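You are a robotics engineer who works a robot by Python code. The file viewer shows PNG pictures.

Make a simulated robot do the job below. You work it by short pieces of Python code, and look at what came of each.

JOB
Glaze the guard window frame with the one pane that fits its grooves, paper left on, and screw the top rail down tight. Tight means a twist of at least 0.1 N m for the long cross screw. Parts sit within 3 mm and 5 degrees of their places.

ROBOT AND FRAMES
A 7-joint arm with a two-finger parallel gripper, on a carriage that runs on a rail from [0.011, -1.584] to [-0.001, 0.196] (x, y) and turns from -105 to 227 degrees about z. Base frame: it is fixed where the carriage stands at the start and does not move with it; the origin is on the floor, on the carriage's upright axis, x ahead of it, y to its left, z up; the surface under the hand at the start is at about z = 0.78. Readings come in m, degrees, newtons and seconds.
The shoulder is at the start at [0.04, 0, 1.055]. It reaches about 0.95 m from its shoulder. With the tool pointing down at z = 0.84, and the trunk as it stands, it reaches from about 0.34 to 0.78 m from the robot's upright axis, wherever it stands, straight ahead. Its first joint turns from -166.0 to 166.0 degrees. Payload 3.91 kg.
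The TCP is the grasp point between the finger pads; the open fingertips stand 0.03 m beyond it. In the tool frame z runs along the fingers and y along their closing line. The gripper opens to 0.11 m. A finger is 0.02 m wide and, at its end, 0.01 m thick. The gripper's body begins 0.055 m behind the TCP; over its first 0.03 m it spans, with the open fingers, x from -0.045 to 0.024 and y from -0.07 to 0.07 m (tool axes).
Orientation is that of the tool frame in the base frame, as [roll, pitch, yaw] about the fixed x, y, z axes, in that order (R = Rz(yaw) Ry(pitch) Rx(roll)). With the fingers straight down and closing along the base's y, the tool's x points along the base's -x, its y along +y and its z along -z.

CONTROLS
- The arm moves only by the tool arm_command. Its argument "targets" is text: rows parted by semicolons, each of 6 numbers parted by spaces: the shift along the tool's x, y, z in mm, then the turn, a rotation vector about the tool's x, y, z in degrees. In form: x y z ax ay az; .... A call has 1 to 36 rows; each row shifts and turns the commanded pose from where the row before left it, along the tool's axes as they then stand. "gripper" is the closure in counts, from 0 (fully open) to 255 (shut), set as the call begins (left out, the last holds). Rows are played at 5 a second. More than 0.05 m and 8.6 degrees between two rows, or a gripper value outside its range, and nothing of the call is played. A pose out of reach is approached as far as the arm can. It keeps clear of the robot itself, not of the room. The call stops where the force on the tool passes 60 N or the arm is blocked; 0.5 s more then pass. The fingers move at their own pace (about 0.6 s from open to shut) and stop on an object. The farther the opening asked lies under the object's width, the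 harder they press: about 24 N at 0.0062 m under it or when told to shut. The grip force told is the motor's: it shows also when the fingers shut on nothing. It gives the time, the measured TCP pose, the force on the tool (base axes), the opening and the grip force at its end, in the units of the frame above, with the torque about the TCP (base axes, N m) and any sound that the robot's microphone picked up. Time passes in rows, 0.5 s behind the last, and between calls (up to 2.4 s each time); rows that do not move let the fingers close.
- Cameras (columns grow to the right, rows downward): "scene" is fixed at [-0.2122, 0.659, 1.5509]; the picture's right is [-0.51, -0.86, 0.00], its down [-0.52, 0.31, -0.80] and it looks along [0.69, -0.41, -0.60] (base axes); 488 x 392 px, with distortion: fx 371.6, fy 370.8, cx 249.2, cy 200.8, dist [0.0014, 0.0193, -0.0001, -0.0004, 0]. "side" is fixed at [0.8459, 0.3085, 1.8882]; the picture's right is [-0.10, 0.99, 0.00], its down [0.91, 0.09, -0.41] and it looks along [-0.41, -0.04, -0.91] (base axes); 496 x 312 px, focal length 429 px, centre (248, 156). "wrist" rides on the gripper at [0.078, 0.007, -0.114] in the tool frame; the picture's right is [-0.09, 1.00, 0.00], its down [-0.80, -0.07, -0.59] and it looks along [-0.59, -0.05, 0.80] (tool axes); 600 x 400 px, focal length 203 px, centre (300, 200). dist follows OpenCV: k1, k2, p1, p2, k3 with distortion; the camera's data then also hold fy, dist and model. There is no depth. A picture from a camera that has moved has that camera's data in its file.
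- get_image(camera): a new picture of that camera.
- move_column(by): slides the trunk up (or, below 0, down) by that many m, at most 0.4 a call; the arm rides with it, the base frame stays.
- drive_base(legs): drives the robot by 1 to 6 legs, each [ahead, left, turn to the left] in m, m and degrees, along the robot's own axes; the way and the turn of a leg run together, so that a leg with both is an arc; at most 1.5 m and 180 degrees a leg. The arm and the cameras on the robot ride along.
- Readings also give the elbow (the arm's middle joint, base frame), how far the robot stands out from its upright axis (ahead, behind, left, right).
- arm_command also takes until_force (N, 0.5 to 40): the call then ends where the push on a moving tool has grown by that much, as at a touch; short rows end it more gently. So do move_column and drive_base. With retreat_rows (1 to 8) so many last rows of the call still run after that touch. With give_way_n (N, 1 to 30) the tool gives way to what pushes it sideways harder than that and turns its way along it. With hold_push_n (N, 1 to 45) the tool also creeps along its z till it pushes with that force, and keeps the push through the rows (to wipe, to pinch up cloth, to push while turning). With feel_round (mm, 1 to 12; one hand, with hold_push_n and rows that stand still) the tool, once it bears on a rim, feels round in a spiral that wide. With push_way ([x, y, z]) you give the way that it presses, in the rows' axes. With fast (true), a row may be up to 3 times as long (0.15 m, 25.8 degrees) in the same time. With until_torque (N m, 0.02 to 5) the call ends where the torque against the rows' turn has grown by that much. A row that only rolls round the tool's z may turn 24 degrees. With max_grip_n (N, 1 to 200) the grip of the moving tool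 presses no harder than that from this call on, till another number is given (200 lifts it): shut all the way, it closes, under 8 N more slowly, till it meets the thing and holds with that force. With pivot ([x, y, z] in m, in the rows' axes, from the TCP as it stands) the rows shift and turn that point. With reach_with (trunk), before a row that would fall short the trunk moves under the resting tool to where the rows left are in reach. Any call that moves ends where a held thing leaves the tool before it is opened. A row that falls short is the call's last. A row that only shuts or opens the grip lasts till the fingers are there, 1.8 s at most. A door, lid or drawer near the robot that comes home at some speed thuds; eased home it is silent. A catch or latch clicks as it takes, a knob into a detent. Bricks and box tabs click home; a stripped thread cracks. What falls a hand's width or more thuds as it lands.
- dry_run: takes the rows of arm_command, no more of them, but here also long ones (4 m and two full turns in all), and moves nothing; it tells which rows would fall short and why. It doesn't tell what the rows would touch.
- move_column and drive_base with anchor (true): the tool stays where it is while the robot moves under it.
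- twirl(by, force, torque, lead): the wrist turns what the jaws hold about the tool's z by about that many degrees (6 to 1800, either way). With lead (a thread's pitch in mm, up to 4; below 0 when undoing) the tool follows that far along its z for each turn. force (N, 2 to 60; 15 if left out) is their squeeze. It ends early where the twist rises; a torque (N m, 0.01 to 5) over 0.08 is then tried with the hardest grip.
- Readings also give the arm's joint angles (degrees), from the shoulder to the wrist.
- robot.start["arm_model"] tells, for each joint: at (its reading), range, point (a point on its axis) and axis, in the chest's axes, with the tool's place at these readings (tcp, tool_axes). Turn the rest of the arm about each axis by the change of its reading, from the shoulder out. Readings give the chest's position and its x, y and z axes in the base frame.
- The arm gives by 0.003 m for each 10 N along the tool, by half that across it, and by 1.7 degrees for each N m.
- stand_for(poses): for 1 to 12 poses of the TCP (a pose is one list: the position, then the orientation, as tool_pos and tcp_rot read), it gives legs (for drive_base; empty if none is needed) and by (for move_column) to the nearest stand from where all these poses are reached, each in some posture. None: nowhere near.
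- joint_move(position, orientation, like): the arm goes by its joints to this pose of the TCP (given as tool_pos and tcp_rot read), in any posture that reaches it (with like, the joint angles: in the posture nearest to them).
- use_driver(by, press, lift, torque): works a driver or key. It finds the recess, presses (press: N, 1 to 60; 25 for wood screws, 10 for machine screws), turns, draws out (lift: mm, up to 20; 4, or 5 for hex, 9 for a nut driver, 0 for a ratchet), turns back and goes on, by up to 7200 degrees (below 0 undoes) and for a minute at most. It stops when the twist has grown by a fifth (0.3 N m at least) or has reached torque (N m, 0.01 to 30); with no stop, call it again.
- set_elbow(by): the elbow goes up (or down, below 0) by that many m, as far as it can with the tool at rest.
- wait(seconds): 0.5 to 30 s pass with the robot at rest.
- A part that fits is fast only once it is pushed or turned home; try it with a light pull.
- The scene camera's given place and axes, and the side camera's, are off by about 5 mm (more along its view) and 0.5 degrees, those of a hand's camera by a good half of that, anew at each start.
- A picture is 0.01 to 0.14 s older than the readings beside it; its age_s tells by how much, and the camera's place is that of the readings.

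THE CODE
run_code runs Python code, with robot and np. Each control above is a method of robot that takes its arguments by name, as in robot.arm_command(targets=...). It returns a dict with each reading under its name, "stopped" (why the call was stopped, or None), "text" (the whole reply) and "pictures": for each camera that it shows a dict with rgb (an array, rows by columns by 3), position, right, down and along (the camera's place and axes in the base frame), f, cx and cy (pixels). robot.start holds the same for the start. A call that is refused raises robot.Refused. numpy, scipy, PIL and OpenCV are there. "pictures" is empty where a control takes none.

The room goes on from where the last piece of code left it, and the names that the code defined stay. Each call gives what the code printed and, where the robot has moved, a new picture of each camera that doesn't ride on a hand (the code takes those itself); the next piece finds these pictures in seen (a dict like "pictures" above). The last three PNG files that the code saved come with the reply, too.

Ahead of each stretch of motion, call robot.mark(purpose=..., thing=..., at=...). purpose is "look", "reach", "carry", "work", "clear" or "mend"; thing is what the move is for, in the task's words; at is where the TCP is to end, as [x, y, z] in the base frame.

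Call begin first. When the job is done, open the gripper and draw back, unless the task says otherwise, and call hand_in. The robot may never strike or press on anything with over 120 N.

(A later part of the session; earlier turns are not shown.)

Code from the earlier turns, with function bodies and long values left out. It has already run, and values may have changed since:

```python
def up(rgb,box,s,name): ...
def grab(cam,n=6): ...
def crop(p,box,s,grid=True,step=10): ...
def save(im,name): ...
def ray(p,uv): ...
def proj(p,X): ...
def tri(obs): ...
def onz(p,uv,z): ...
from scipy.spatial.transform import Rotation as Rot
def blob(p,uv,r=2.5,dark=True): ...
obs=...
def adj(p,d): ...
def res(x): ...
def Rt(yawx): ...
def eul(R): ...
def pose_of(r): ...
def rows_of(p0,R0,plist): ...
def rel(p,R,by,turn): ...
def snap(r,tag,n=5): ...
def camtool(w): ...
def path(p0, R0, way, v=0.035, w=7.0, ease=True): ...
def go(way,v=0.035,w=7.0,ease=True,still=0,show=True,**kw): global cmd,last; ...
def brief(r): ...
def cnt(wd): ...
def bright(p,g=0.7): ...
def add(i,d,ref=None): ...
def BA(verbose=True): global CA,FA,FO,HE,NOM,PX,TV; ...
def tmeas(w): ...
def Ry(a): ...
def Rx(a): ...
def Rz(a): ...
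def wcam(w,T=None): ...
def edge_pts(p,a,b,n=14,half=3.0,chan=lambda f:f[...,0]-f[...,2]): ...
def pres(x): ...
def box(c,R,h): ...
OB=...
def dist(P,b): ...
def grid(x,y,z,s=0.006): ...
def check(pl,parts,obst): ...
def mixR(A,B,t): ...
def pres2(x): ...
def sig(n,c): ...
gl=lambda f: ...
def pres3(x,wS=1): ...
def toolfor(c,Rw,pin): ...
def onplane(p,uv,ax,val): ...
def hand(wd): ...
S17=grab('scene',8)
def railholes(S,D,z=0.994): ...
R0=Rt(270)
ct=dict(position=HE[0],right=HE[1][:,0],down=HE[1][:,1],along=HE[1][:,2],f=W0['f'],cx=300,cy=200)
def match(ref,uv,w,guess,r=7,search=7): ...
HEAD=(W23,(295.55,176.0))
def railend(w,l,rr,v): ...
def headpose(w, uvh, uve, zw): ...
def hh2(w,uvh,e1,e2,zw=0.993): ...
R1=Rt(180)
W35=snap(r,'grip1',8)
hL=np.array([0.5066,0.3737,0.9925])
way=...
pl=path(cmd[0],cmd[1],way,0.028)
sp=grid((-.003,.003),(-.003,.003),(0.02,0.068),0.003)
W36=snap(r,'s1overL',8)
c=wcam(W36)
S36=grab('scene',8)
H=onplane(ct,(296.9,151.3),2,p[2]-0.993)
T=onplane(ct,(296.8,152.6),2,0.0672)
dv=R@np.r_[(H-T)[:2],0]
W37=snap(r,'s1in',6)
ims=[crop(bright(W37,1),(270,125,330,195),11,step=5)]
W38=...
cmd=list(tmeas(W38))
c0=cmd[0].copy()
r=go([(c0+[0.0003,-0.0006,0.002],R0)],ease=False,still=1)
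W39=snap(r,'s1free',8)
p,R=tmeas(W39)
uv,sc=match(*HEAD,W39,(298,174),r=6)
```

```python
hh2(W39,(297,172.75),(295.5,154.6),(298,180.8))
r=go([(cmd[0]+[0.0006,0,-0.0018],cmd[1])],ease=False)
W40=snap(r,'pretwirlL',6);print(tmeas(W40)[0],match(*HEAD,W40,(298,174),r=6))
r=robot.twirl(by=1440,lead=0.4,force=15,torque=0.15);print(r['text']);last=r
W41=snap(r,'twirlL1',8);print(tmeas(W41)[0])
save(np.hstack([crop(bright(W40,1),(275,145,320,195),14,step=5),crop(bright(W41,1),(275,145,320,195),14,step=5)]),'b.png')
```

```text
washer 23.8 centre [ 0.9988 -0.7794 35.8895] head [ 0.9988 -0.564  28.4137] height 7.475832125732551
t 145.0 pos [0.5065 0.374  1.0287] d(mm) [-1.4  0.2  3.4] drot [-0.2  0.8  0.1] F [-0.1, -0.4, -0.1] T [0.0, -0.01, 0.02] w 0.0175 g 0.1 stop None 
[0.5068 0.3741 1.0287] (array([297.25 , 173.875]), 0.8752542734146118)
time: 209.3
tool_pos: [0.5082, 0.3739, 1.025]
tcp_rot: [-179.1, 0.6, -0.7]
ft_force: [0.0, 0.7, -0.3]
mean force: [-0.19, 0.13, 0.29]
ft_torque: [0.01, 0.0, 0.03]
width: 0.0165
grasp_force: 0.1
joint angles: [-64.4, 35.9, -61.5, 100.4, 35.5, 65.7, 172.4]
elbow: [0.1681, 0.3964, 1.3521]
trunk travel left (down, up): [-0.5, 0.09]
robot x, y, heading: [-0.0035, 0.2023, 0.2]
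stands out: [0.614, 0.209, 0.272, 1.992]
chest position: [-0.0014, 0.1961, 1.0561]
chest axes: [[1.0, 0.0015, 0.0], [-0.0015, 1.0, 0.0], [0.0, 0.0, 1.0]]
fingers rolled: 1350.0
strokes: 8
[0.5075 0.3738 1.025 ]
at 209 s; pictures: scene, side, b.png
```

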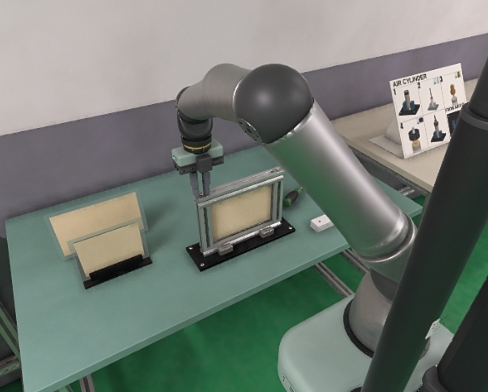

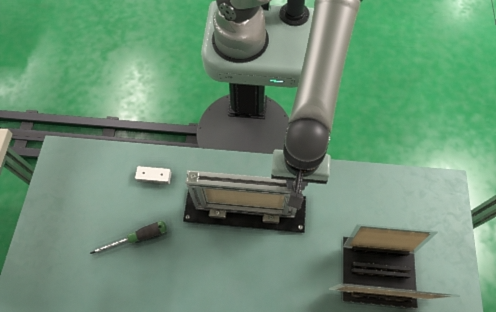

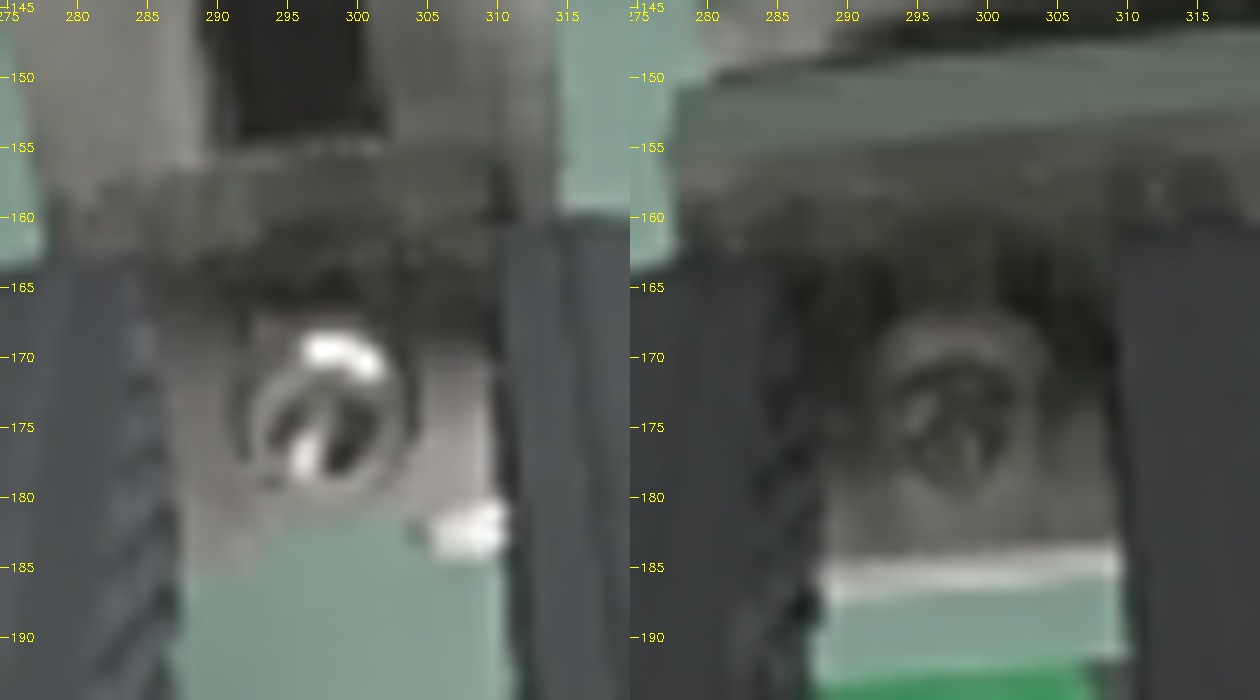

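```python
hh2(W41,(297.7,173.3),(296.5,158.2),(298.8,184.3))
r=robot.twirl(by=1080,lead=0.05,force=15,torque=0.15);print(r['text']);last=r
W42=snap(r,'twirlL2',8);print(tmeas(W42)[0])
save(crop(bright(W42,0.8),(275,145,320,195),20,step=5),'b.png')
```

```text
washer 23.6 centre [-0.1984 -0.1454 32.0235] head [-0.1984 -0.1339 29.605 ] height 2.418500505690341
time: 258.3
tool_pos: [0.5076, 0.3735, 1.0235]
tcp_rot: [179.8, -0.5, 146.2]
ft_force: [0.8, 0.1, 0.7]
mean force: [-0.02, 0.04, 0.22]
ft_torque: [-0.01, 0.0, -0.04]
width: 0.0173
grasp_force: 0.0
joint angles: [-37.9, 23.8, -22.3, 100.6, 11.1, 57.9, 45.1]
elbow: [0.1917, 0.2987, 1.3888]
trunk travel left (down, up): [-0.501, 0.089]
robot x, y, heading: [-0.0035, 0.2023, 0.2]
stands out: [0.561, 0.209, 0.259, 1.992]
chest position: [-0.0014, 0.1961, 1.0561]
chest axes: [[1.0, 0.0015, 0.0], [-0.0015, 1.0, 0.0], [0.0, 0.0, 1.0]]
fingers rolled: 554.0
strokes: 6
stopped: it turns too hard, or the strokes slip, at about 0.13 N m
[0.5072 0.3734 1.0233]
at 258 s; pictures: scene, side, b.png
```

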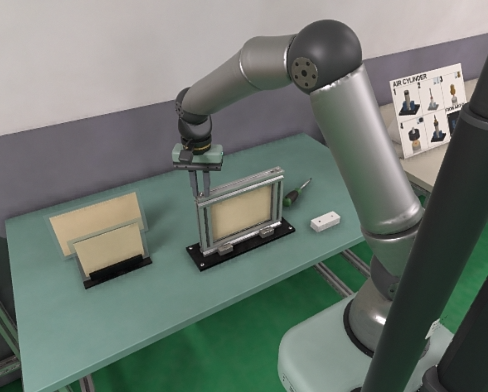

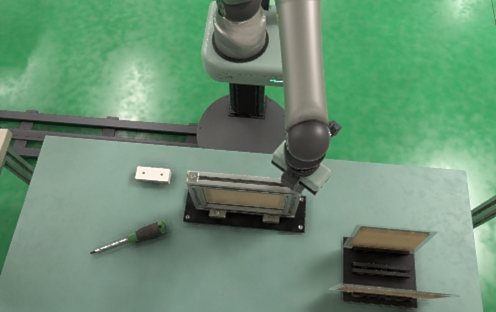

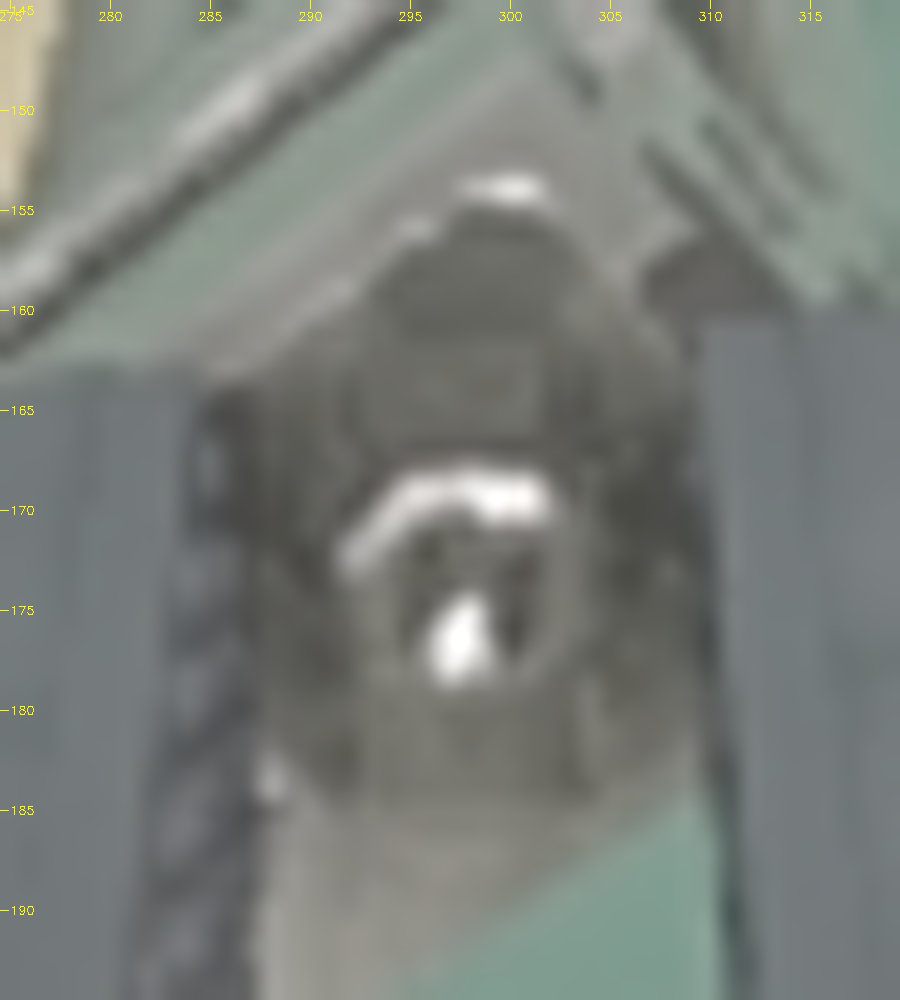

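```python
def rows(txt,show=True,**kw):
    global last
    r=robot.arm_command(targets=txt,**kw);last=r
    if show: print('t',r['time'],r['tool_pos'],r['tcp_rot'],'F',r['ft_force'],r.get('mean force'),'T',r['ft_torque'],'w',r['width'],'g',r['grasp_force'],'stop',r['stopped'],r.get('heard',''))
    return r
r=rows('0 0 -0.7 0 0 0')
r=rows('0 0 0 0 0 0; 0 0 0 0 0 0; 0 0 0 0 0 0',gripper=255)
W43=snap(r,'chk0',6)
r=rows('; '.join(['0 0 0 0 0 4']*8),until_torque=0.12);print(r['text'])
W44=snap(r,'chk1',6)
save(np.hstack([crop(bright(W43,0.8),(275,145,320,195),14,step=5),crop(bright(W44,0.8),(275,145,320,195),14,step=5)]),'b.png')
```

```text
t 258.6 [0.5076, 0.3735, 1.0235] [179.8, -0.5, 146.2] F [-0.1, 0.3, 0.1] None T [0.01, -0.02, 0.03] w 0.0173 g 0.1 stop None 
t 259.6 [0.5077, 0.3735, 1.0235] [179.8, -0.5, 146.2] F [-0.8, -0.1, -0.1] [0.12, -0.16, 0.07] T [0.03, 0.05, 0.0] w 0.0094 g 24.3 stop None 
t 260.6 [0.5075, 0.3737, 1.0236] [179.9, -0.8, 141.3] F [-1.2, -0.1, 0.1] None T [-0.02, 0.08, -0.01] w 0.0095 g 23.8 stop stopped in row 3: the torque grew by the amount asked; the commanded pose is now the measured one 
time: 260.6
tool_pos: [0.5075, 0.3737, 1.0236]
tcp_rot: [179.9, -0.8, 141.3]
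ft_force: [-1.2, -0.1, 0.1]
ft_torque: [-0.02, 0.08, -0.01]
width: 0.0095
grasp_force: 23.8
joint angles: [-38.5, 23.9, -23.2, 100.5, 11.6, 58.1, 49.8]
elbow: [0.1927, 0.302, 1.3875]
joints allow a turn about the tool's z of: [160.0, -280.0]
trunk travel left (down, up): [-0.501, 0.089]
robot x, y, heading: [-0.0035, 0.2023, 0.2]
stands out: [0.564, 0.209, 0.259, 1.992]
chest position: [-0.0014, 0.1961, 1.0561]
chest axes: [[1.0, 0.0016, 0.0], [-0.0016, 1.0, 0.0], [0.0, 0.0, 1.0]]
stopped in row 3: the torque grew by the amount asked; the commanded pose is now the measured one
at 261 s; pictures: scene, side, b.png
```

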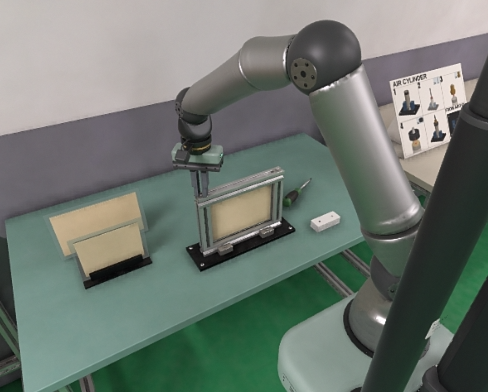

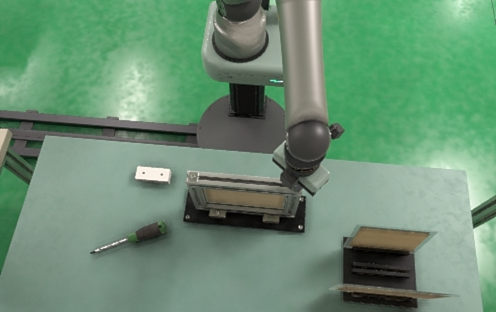

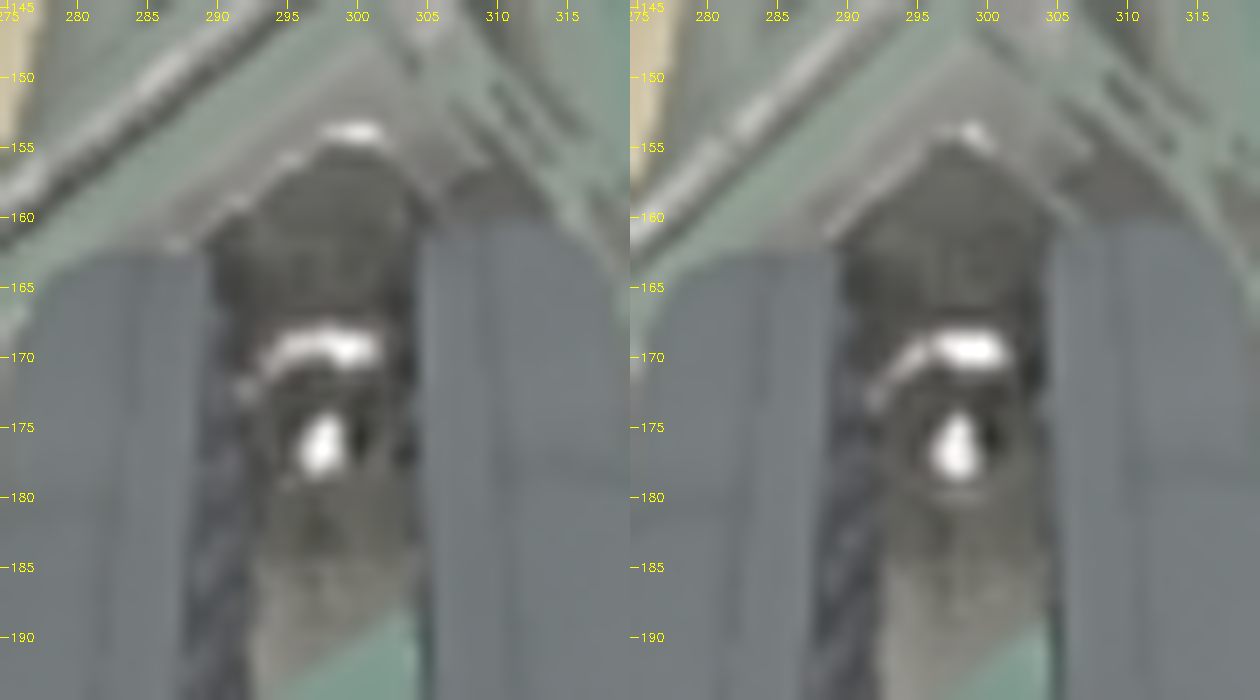

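```python
r=rows('; '.join(['0 0 0 0 0 4']*7),until_torque=0.19)
W45=snap(r,'chk2',6)
save(np.hstack([crop(bright(W44,0.8),(275,145,320,195),14,step=5),crop(bright(W45,0.8),(275,145,320,195),14,step=5)]),'b.png')
```

```text
t 262.7 [0.5076, 0.3735, 1.0236] [180.0, -0.7, 113.4] F [-0.2, 0.1, 0.8] None T [0.0, 0.02, 0.05] w 0.0094 g 23.9 stop None
at 263 s; pictures: scene, side, b.png
```

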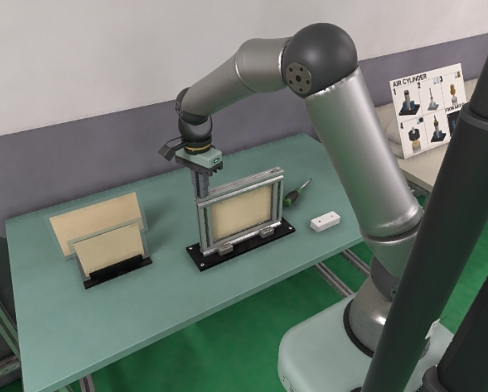

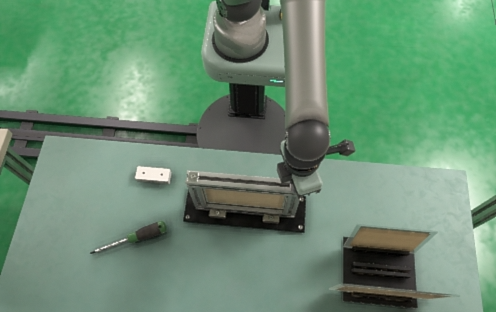

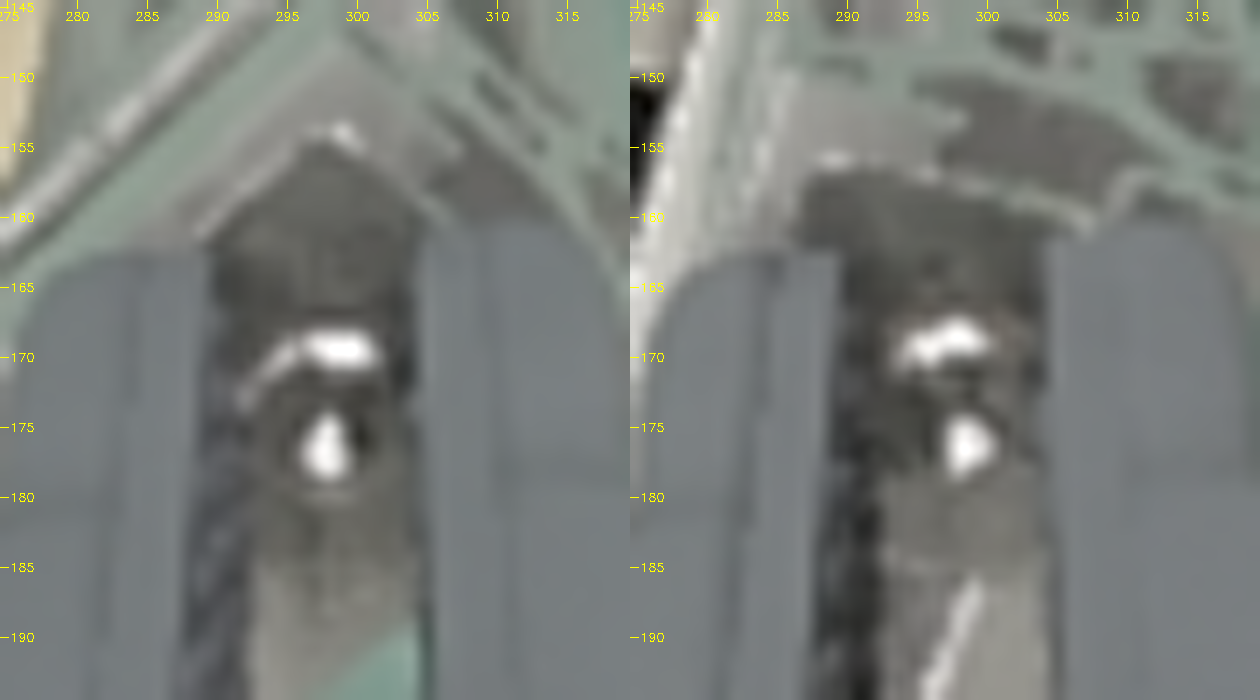

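```python
cmd=list(tmeas(W45));c0=cmd[0].copy()
sR=np.array([0.5088,0.1428,1.025])
robot.mark(purpose='reach',thing='long cross screw',at=[float(v) for v in sR])
r=go([(c0,cmd[1])],ease=False,gripper=cnt(0.02),show=False)
way=[(c0+[0,-0.001,0.016],cmd[1]),([0.508,0.26,1.05],Rt(190)),([sR[0],sR[1]+0.004,1.042],R0),([sR[0],sR[1],1.034],R0)]
r=go(way,v=0.02,w=7.5,still=3)
W46=snap(r,'overRs',8);p,R=tmeas(W46);print(p)
print('expect',proj(wcam(W46),[0.5088,0.1428,0.9965]),match(*HEAD,W46,(298,168),r=6))
save(crop(bright(W46,0.9),(275,140,320,190),20,step=5),'b.png')
```

```text
t 268.7 pos [0.5073 0.1428 1.0347] d(mm) [-1.5 -0.   0.7] drot [ 0.   0.4 -0.1] F [0.7, -0.3, -0.4] T [0.02, 0.01, 0.0] w 0.0196 g 0.0 stop None 
[0.5072 0.143  1.0348]
expect [295.6256 167.8608] (array([296.375, 168.875]), 0.9337191581726074)
at 269 s; pictures: scene, side, b.png
```

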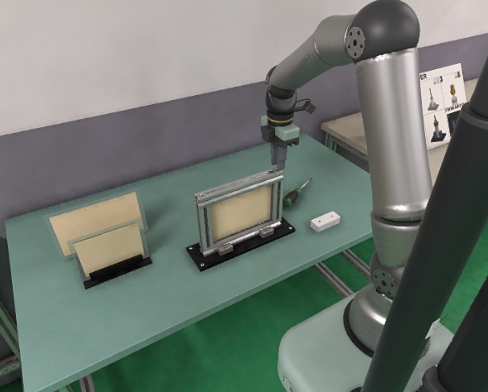

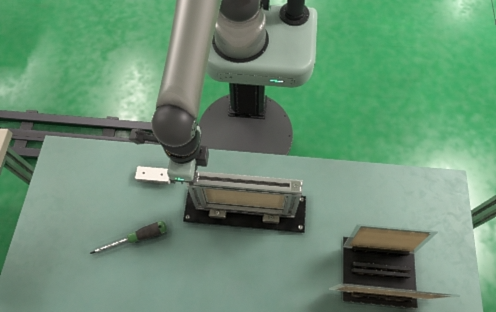

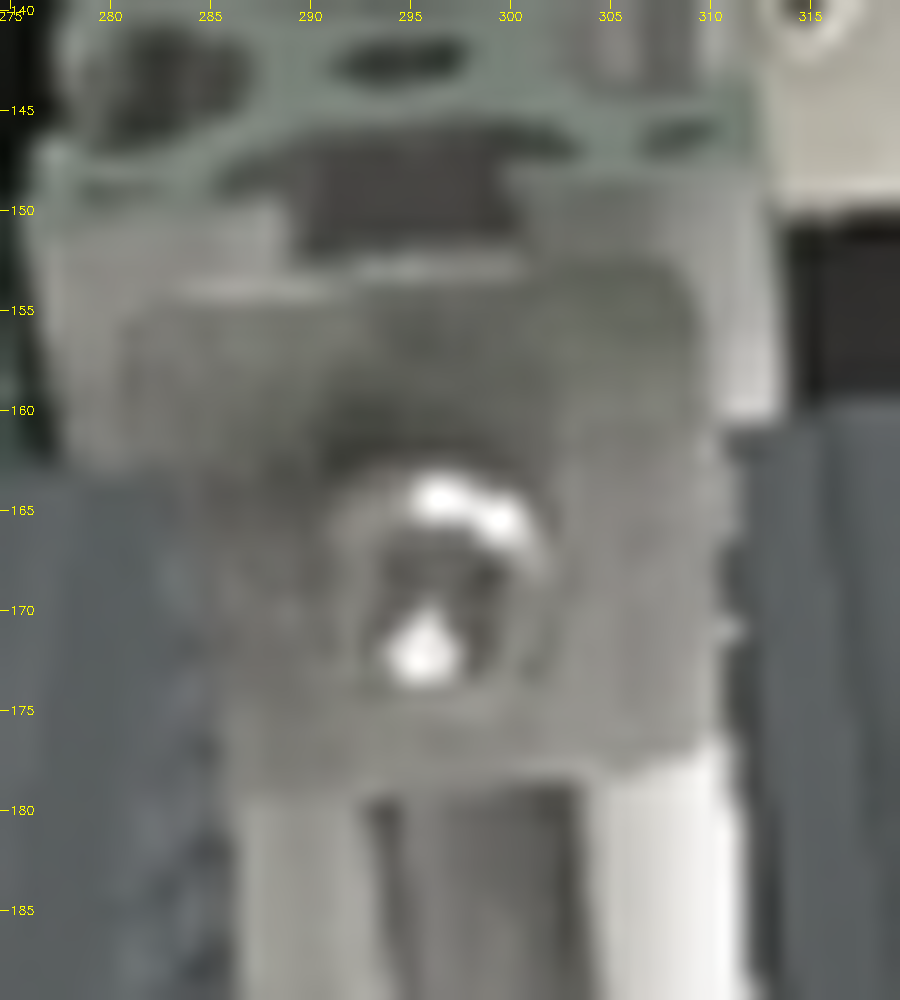

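```python
hh2(W46,(296.4,168.9),(295,153.2),(298,178.7))
robot.mark(purpose='work',thing='long cross screw',at=[0.5086,0.1433,1.0245])
r=go([(cmd[0]+[0.0012,0.0003,-0.0096],cmd[1])],v=0.003,ease=False,still=1,gripper=cnt(0.018))
W47=snap(r,'pretwirlR2',6);print(tmeas(W47)[0],match(*HEAD,W47,(298,174),r=6),r.get('mean force'))
r=robot.twirl(by=1080,lead=0.05,force=15,torque=0.15);print(r['text']);last=r
W48=snap(r,'twirlR2',8);print(tmeas(W48)[0])
save(np.hstack([crop(bright(W47,0.8),(275,145,320,195),14,step=5),crop(bright(W48,0.8),(275,145,320,195),14,step=5)]),'b.png')
```

```text
washer 23.8 centre [-0.3982 -1.1677 41.7667] head [-0.3982 -1.2628 37.5015] height 4.26518321808464
t 269.8 pos [0.5095 0.1432 1.0235] d(mm) [-0.5  0.1 -0.9] drot [ 0.   0.4 -0.1] F [-0.1, 0.2, 1.0] T [0.0, 0.02, -0.01] w 0.0183 g 0.0 stop None 
[0.51   0.1434 1.0242] (array([300. , 174.5]), 0.8966414332389832) None
time: 324.4
tool_pos: [0.5105, 0.1436, 1.0239]
tcp_rot: [-179.6, 0.3, 88.8]
ft_force: [-1.4, 0.4, -0.5]
mean force: [-0.52, -0.36, 0.26]
ft_torque: [-0.01, 0.0, -0.04]
width: 0.0166
grasp_force: 0.0
joint angles: [-22.1, 22.0, -35.0, 105.8, 14.5, 57.1, 72.3]
elbow: [0.2067, 0.2432, 1.3946]
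trunk travel left (down, up): [-0.5, 0.09]
robot x, y, heading: [-0.0035, 0.2023, 0.2]
stands out: [0.569, 0.209, 0.259, 1.992]
chest position: [-0.0018, 0.1956, 1.0547]
chest axes: [[1.0, 0.0015, 0.0], [-0.0015, 1.0, 0.0], [0.0, 0.0, 1.0]]
fingers rolled: 1080.0
strokes: 7
[0.5103 0.1437 1.024 ]
at 324 s; pictures: scene, side, b.png
```

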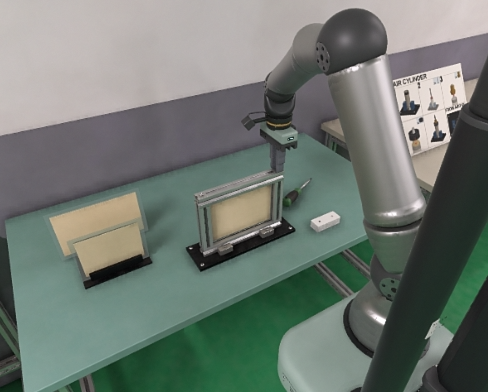

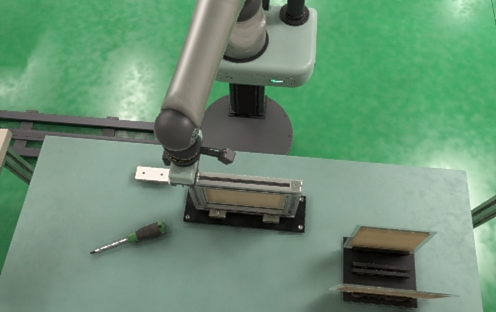

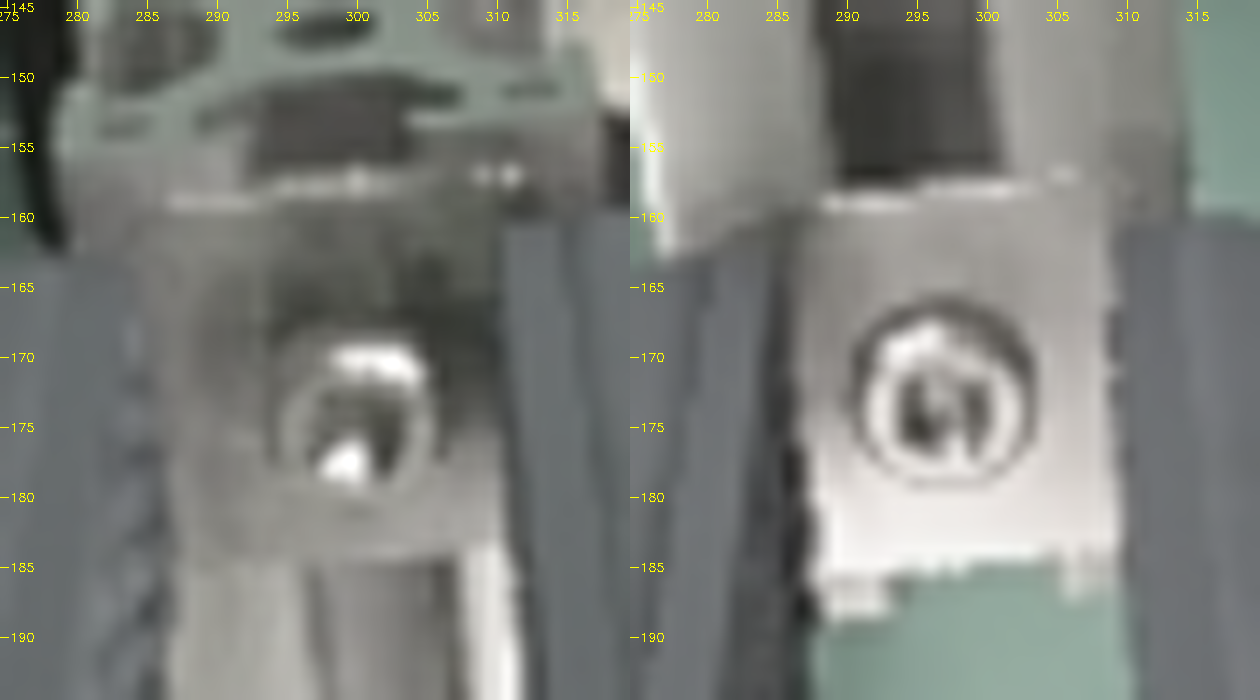

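```python
hh2(W48,(296.8,172.7),(296,158.2),(298,184.6))
r=rows('0 -0.9 0.3 0 0 0')
r=robot.twirl(by=720,lead=0.05,force=24,torque=0.15);print(r['text']);last=r
W49=snap(r,'twirlR3',8);print(tmeas(W49)[0])
save(np.hstack([crop(bright(W48,0.8),(275,145,320,195),14,step=5),crop(bright(W49,0.8),(275,145,320,195),14,step=5)]),'b.png')
```

```text
washer 23.7 centre [ 0.2764 -0.6184 30.9732] head [ 0.2764 -0.8035 29.8304] height 1.1427779401230742
t 324.8 [0.5097, 0.1445, 1.0246] [-179.6, 0.3, 88.8] F [0.5, 0.6, 0.8] None T [0.0, -0.01, -0.02] w 0.0166 g 0.1 stop None 
time: 381.2
tool_pos: [0.5094, 0.144, 1.0247]
tcp_rot: [179.9, 1.1, 88.4]
ft_force: [0.1, 0.5, 0.5]
mean force: [0.19, 0.17, 0.11]
ft_torque: [0.03, -0.01, -0.02]
width: 0.0173
grasp_force: 0.1
joint angles: [-25.0, 22.2, -38.2, 106.4, 15.1, 56.4, 72.1]
elbow: [0.2059, 0.2483, 1.3977]
trunk travel left (down, up): [-0.5, 0.09]
robot x, y, heading: [-0.0035, 0.2023, 0.2]
stands out: [0.567, 0.209, 0.259, 1.992]
chest position: [-0.0018, 0.1956, 1.0542]
chest axes: [[1.0, 0.0015, 0.0], [-0.0015, 1.0, 0.0], [0.0, 0.0, 1.0]]
fingers rolled: 720.0
strokes: 8
[0.5085 0.1443 1.0247]
at 381 s; pictures: scene, side, b.png
```

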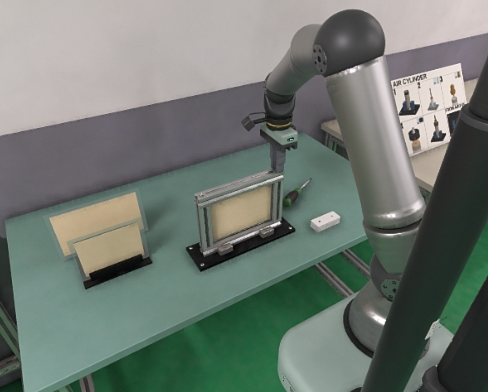

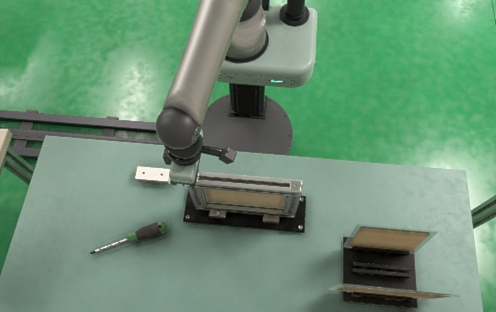

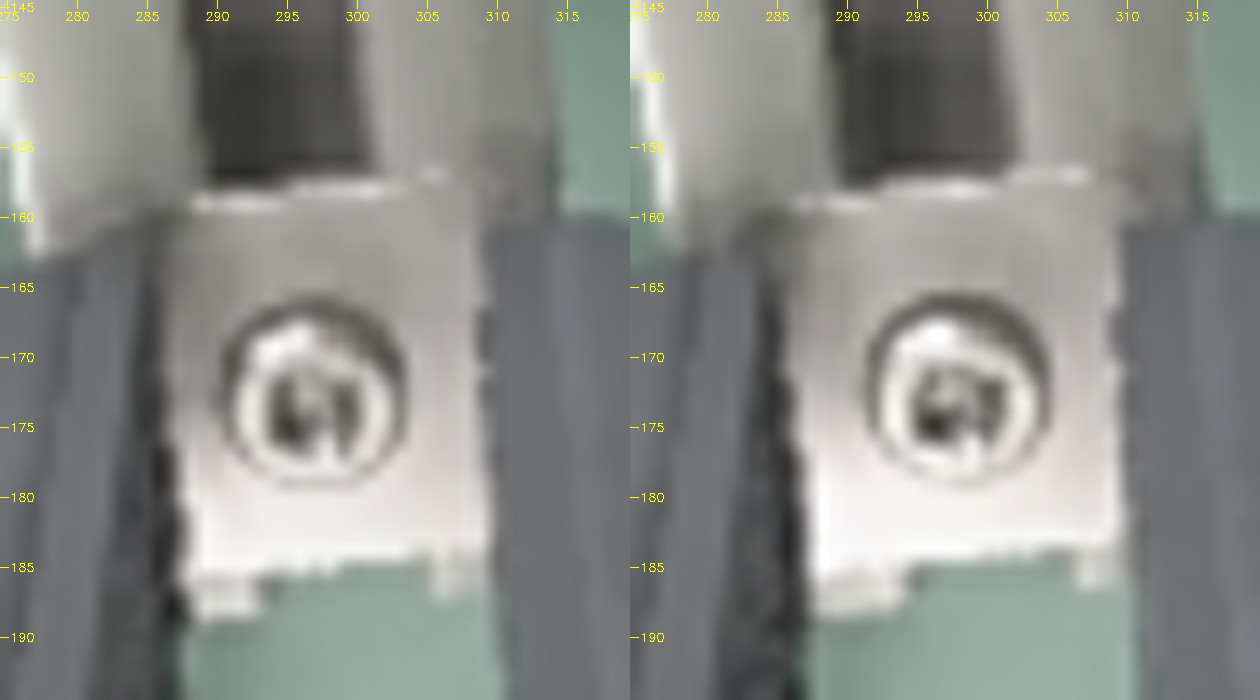

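```python
hh2(W49,(297.8,172.4),(296.5,158.0),(298.5,184.3))
r=rows('0 0 0.8 0 0 0; 0 0 0 0 0 0; 0 0 0 0 0 0; 0 0 0 0 0 0')
r=rows('0 0 0 0 0 0; 0 0 0 0 0 0; 0 0 0 0 0 0',gripper=255)
W50=snap(r,'chkR0',6)
r=rows('; '.join(['0 0 0 0 0 4']*6),until_torque=0.13)
W51=snap(r,'chkR1',6)
save(np.hstack([crop(bright(W50,0.8),(275,145,320,195),14,step=5),crop(bright(W51,0.8),(275,145,320,195),14,step=5)]),'b.png')
```

```text
washer 23.7 centre [ 0.0831 -0.242  31.6789] head [ 0.0831 -0.0318 30.5375] height 1.1414227424330903
t 382.1 [0.5094, 0.144, 1.0247] [179.9, 1.1, 88.4] F [-0.7, 0.5, -0.7] [0.4, 0.1, -0.19] T [0.0, 0.02, 0.02] w 0.0173 g 0.1 stop None 
t 383.1 [0.5094, 0.144, 1.0241] [179.9, 1.1, 88.4] F [0.2, -0.4, -0.5] [-0.13, -0.08, 0.31] T [0.01, 0.03, -0.05] w 0.0092 g 23.9 stop None 
t 385.0 [0.5086, 0.1444, 1.0242] [179.4, 0.8, 64.7] F [-0.6, 0.7, 0.1] None T [0.02, 0.05, 0.04] w 0.0091 g 24.0 stop None
at 385 s; pictures: scene, side, b.png
```

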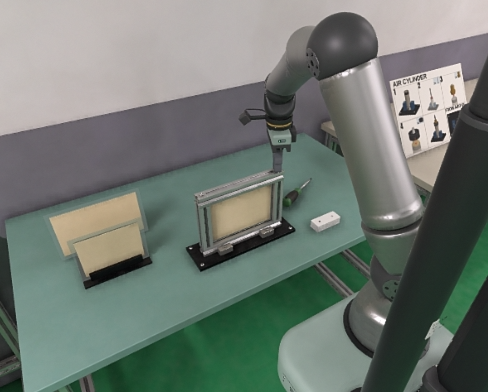

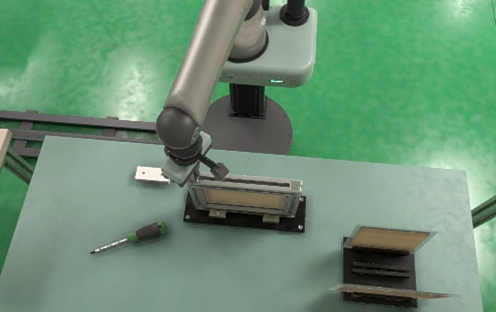

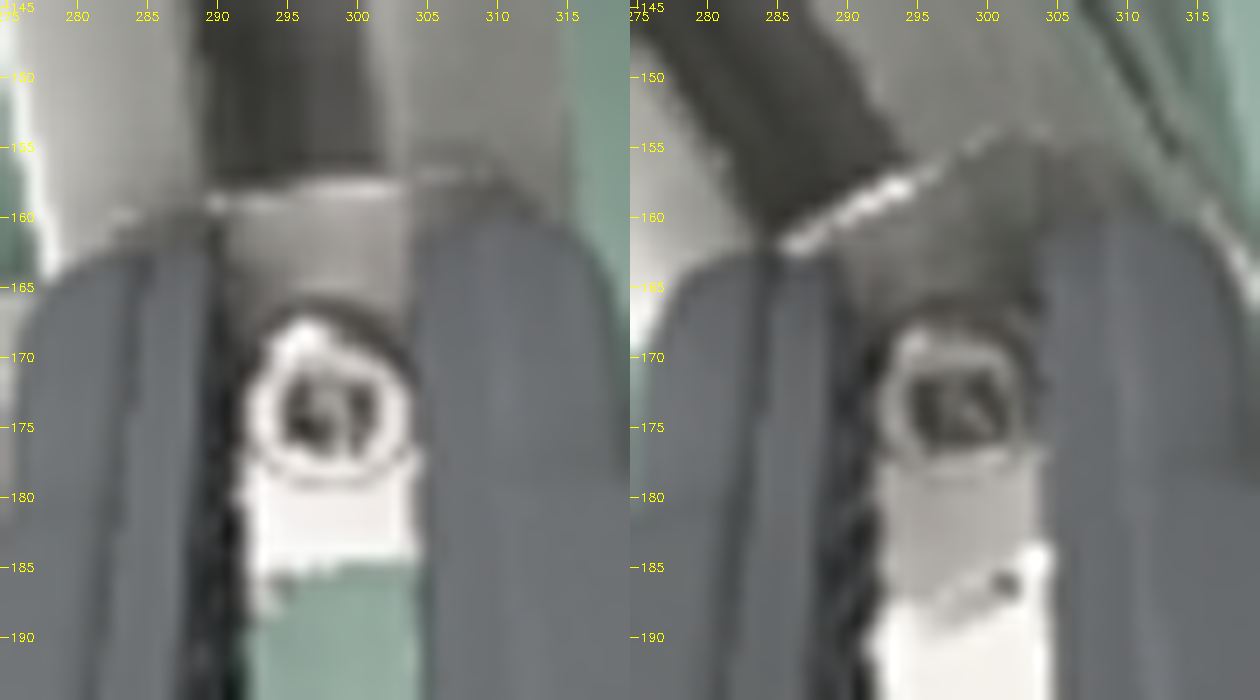

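```python
p,R=tmeas(W51);az=np.degrees(np.arctan2(R[1,0],R[0,0]));Rl=Rt(az)
a=Rot.from_matrix(R.T@Rl).as_rotvec(degrees=True);print(az,a)
r=rows('0 0 0 %.2f %.2f 0'%(a[0],a[1]),gripper=cnt(0.014))
r=rows('; '.join(['0 0 0.5 0 0 0']*8),until_force=2.5)
r=robot.wait(seconds=0.6);print(r['tool_pos'],r['tcp_rot'],r.get('mean force'),r['ft_force'],r['ft_torque'])
W52=snap(r,'feelR',6);print(tmeas(W52)[0])
save(np.hstack([crop(bright(W51,0.8),(275,145,320,195),14,step=5),crop(bright(W52,0.8),(275,145,320,195),14,step=5)]),'b.png')
```

```text
64.73321965588092 [0.5755 0.8006 0.004 ]
t 385.8 [0.5091, 0.1434, 1.0238] [179.9, -0.2, 64.6] F [-0.2, 0.0, 0.6] None T [-0.03, -0.03, 0.01] w 0.0144 g 0.0 stop None 
t 387.8 [0.5094, 0.1448, 1.0206] [179.9, -0.2, 64.6] F [-0.2, -0.5, 0.6] None T [-0.01, 0.04, 0.07] w 0.0144 g 0.1 stop stopped in row 8: the force on the tool changed by as much as was asked; the commanded pose now lies on the row's line, as far along as the tool got 
[0.5098, 0.1431, 1.0226] [179.9, -0.2, 64.6] [0.12, 0.19, 0.08] [0.1, 0.7, 0.1] [0.02, 0.02, 0.01]
[0.509  0.1439 1.0222]
at 388 s; pictures: scene, side, b.png
```

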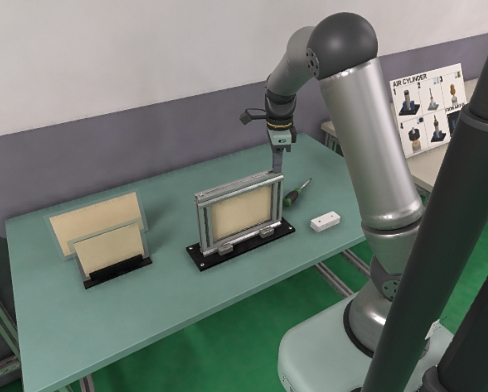

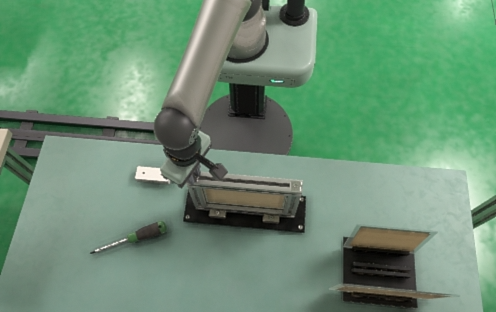

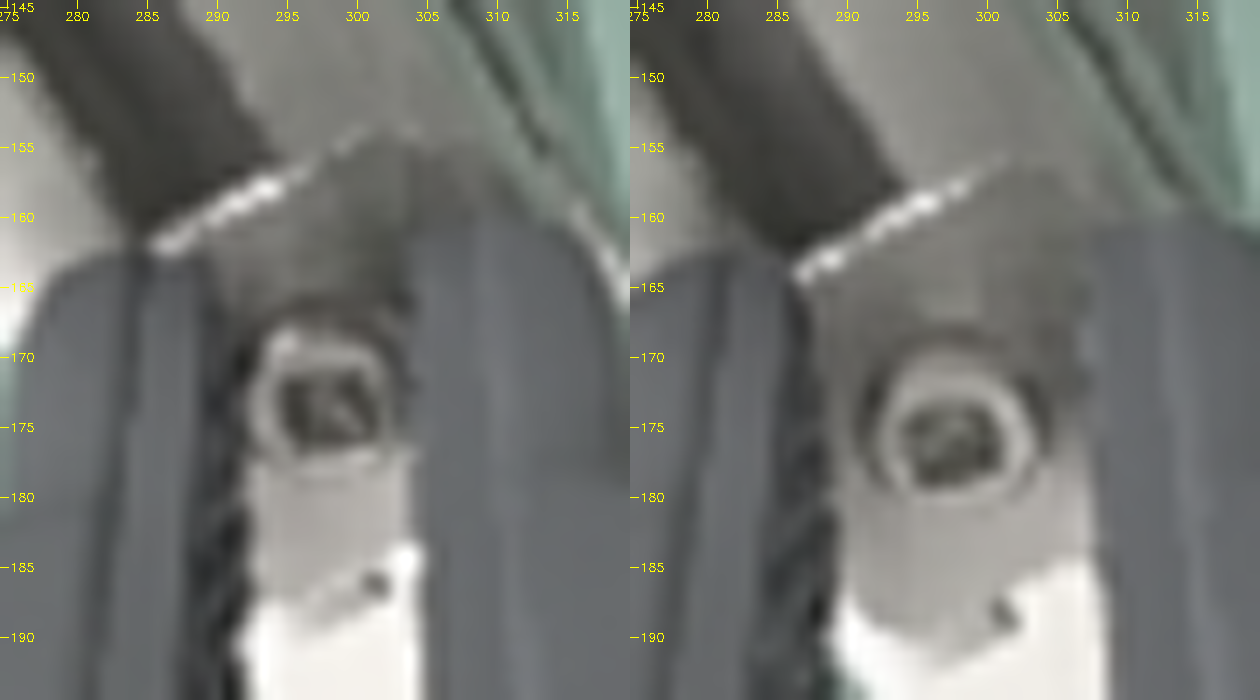

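```python
r=rows('0 0 0 0 0 0; 0 0 0 0 0 0; 0 0 0 0 0 0',gripper=255)
r=rows('; '.join(['0 0 0 0 0 4']*8),until_torque=0.14)
W53=snap(r,'chkR2',6);print(r['joint angles'])
save(np.hstack([crop(bright(W52,0.8),(275,145,320,195),14,step=5),crop(bright(W53,0.8),(275,145,320,195),14,step=5)]),'b.png')
```

```text
t 389.4 [0.5095, 0.1432, 1.0226] [179.9, -0.2, 64.6] F [-1.6, 0.0, -0.8] [-0.92, 0.26, 0.19] T [-0.05, 0.07, 0.02] w 0.0099 g 24.3 stop None 
t 392.5 [0.5096, 0.143, 1.0226] [179.8, -0.3, 38.0] F [-1.0, 0.6, 0.3] None T [-0.02, 0.0, -0.05] w 0.0099 g 24.0 stop stopped in row 8: the torque grew by the amount asked; the commanded pose is now the measured one 
[-31.9, 25.2, -48.2, 106.5, 22.0, 57.8, 116.6]
at 392 s; pictures: scene, side, b.png
```

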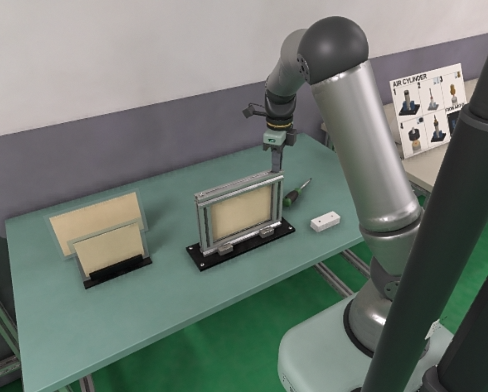

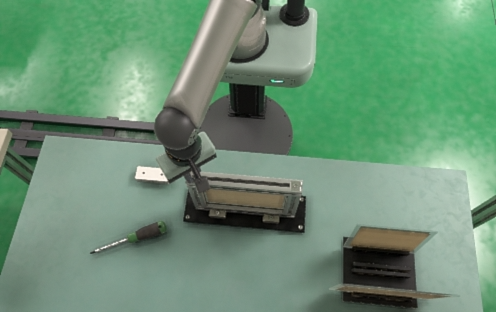

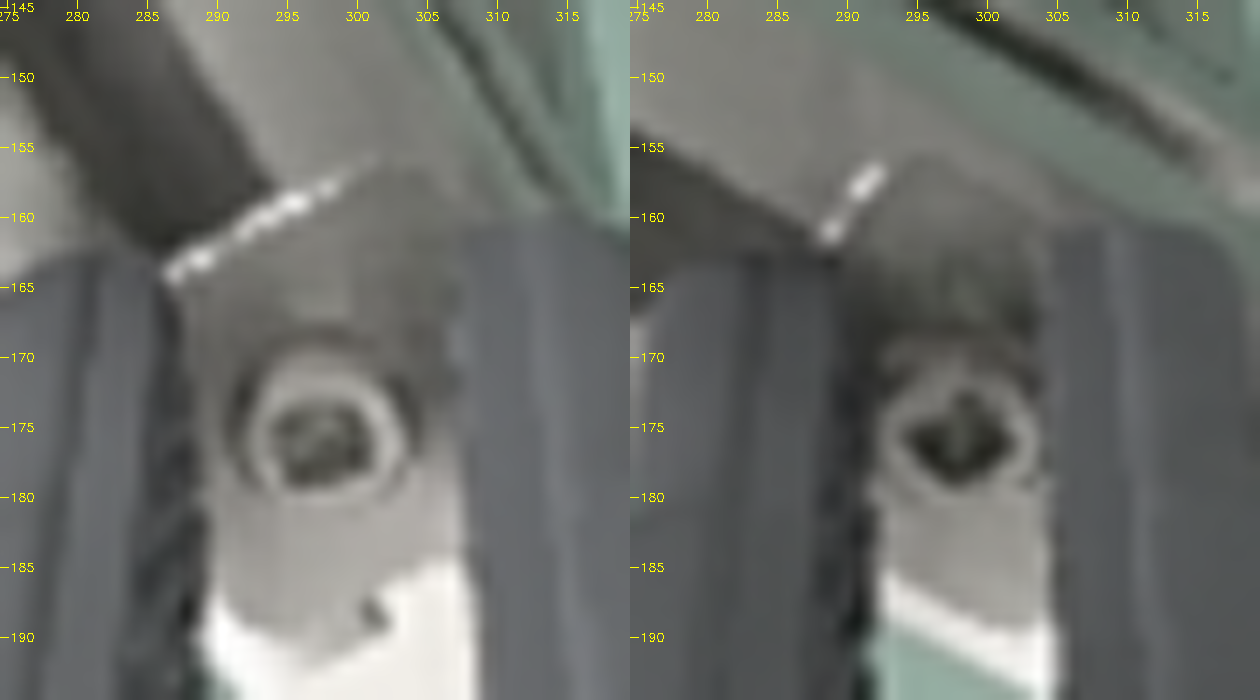

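```python
robot.mark(purpose='clear',thing='long cross screw',at=[0.5095,0.143,1.05])
r=rows('0 0 0 0 0 0',gripper=cnt(0.02))
r=rows('; '.join(['0 0 -2 0 0 -3']*14),until_torque=0.025);print(r['text'])
W54=snap(r,'aboveR',8)
save(crop(bright(W54,0.8),(265,125,330,190),16,step=5),'b.png')
```

```text
t 393.0 [0.5096, 0.143, 1.0226] [179.8, -0.3, 38.0] F [0.0, 0.5, 0.6] [0.09, -0.07, -0.3] T [0.0, 0.0, 0.02] w 0.0195 g 0.1 stop None 
t 396.3 [0.5094, 0.1439, 1.0513] [179.6, -0.1, 80.1] F [-0.5, -0.3, -0.5] None T [0.05, 0.01, -0.01] w 0.0195 g 0.1 stop None 
time: 396.3
tool_pos: [0.5094, 0.1439, 1.0513]
tcp_rot: [179.6, -0.1, 80.1]
ft_force: [-0.5, -0.3, -0.5]
ft_torque: [0.05, 0.01, -0.01]
width: 0.0195
grasp_force: 0.1
joint angles: [-25.8, 20.4, -39.7, 104.2, 15.0, 60.3, 80.4]
elbow: [0.1943, 0.2452, 1.4018]
joints allow a turn about the tool's z of: [130.0, -270.0]
trunk travel left (down, up): [-0.5, 0.09]
robot x, y, heading: [-0.0035, 0.2023, 0.2]
stands out: [0.571, 0.209, 0.259, 1.992]
chest position: [-0.0018, 0.1956, 1.0542]
chest axes: [[1.0, 0.0015, 0.0], [-0.0015, 1.0, 0.0], [0.0, 0.0, 1.0]]
at 396 s; pictures: scene, side, b.png
```

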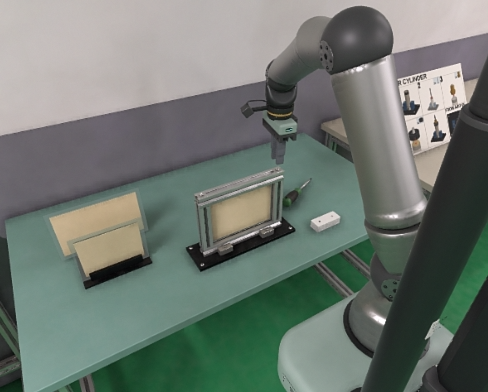

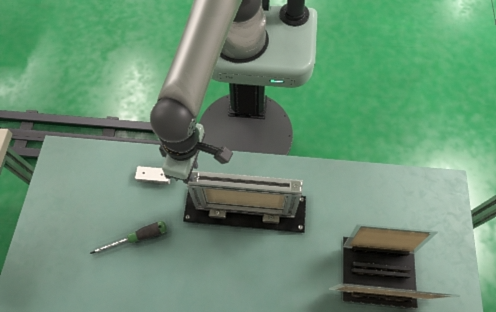

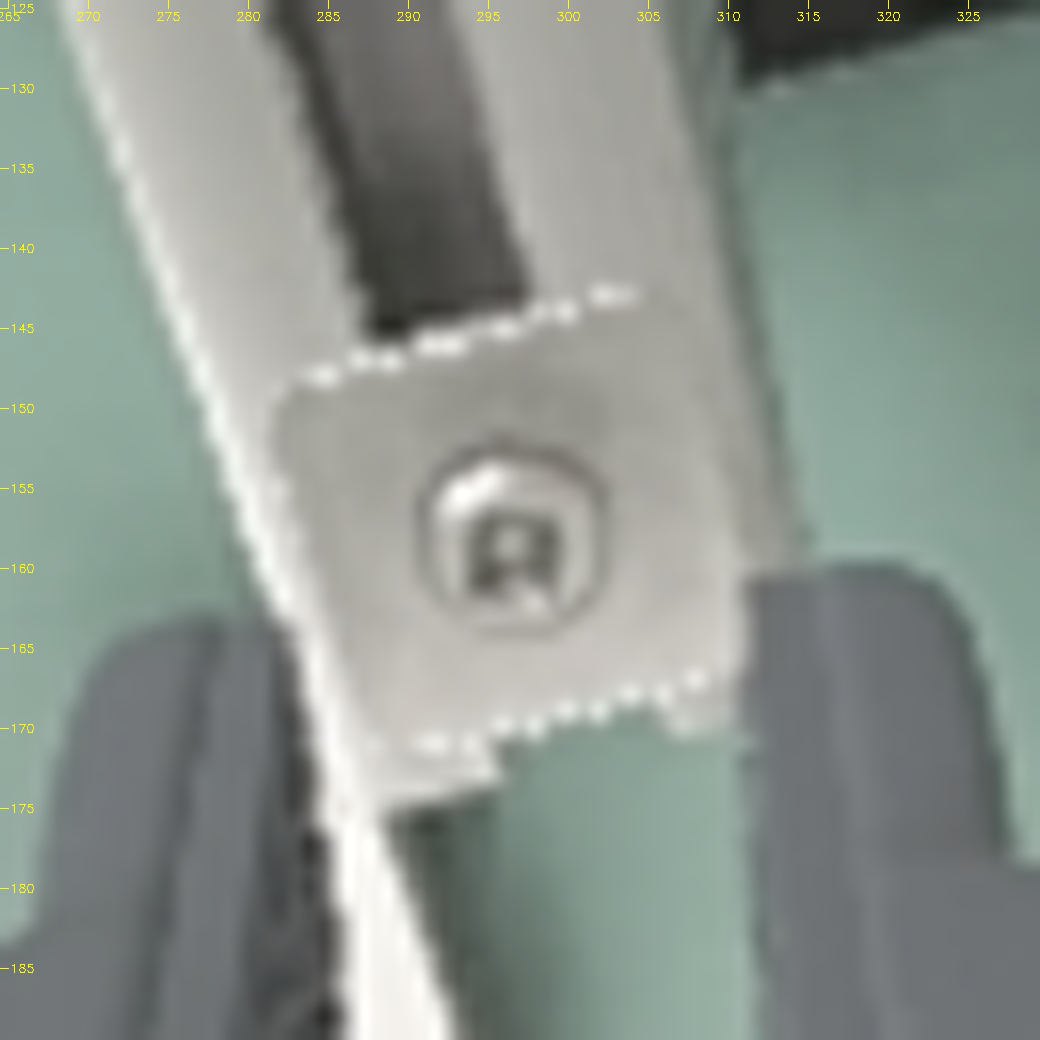

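```python
cmd=list(tmeas(W54))
robot.mark(purpose='clear',thing='guard window frame',at=[0.44,0.12,1.15])
r=go([([0.44,0.12,1.15],cmd[1])],v=0.028,gripper=0)
Sf=grab('scene',10);Df=grab('side',10);Wf=snap(r,'final',6)
save(crop(bright(Sf,0.85),(30,150,370,320),4,step=20),'a.png')
save(crop(bright(Df,0.85),(70,140,470,312),4,step=20),'b.png')
save(np.hstack([crop(bright(S17,0.85),(185,155,300,275),6,step=20),crop(bright(Sf,0.85),(185,155,300,275),6,step=20)]),'c.png')
for n in('hA','hB','b3'):
    print(n,blob(Sf,obs[n]['S']) if n!='b3' else '',obs[n]['S'])
```

```text
t 398.0 pos [0.4396 0.1214 1.1483] d(mm) [-0.4  1.4 -1.7] drot [ 0.    0.07 -0.03] F [-0.4, 0.9, 0.1] T [-0.01, 0.01, 0.01] w 0.1095 g 0.1 stop None 
hA (331.61, 215.76) (331.63, 215.77)
hB (319.16, 220.99) (319.17, 221.0)
b3  (201.8, 264.3)
at 398 s; pictures: scene, side, a.png, b.png, c.png
```

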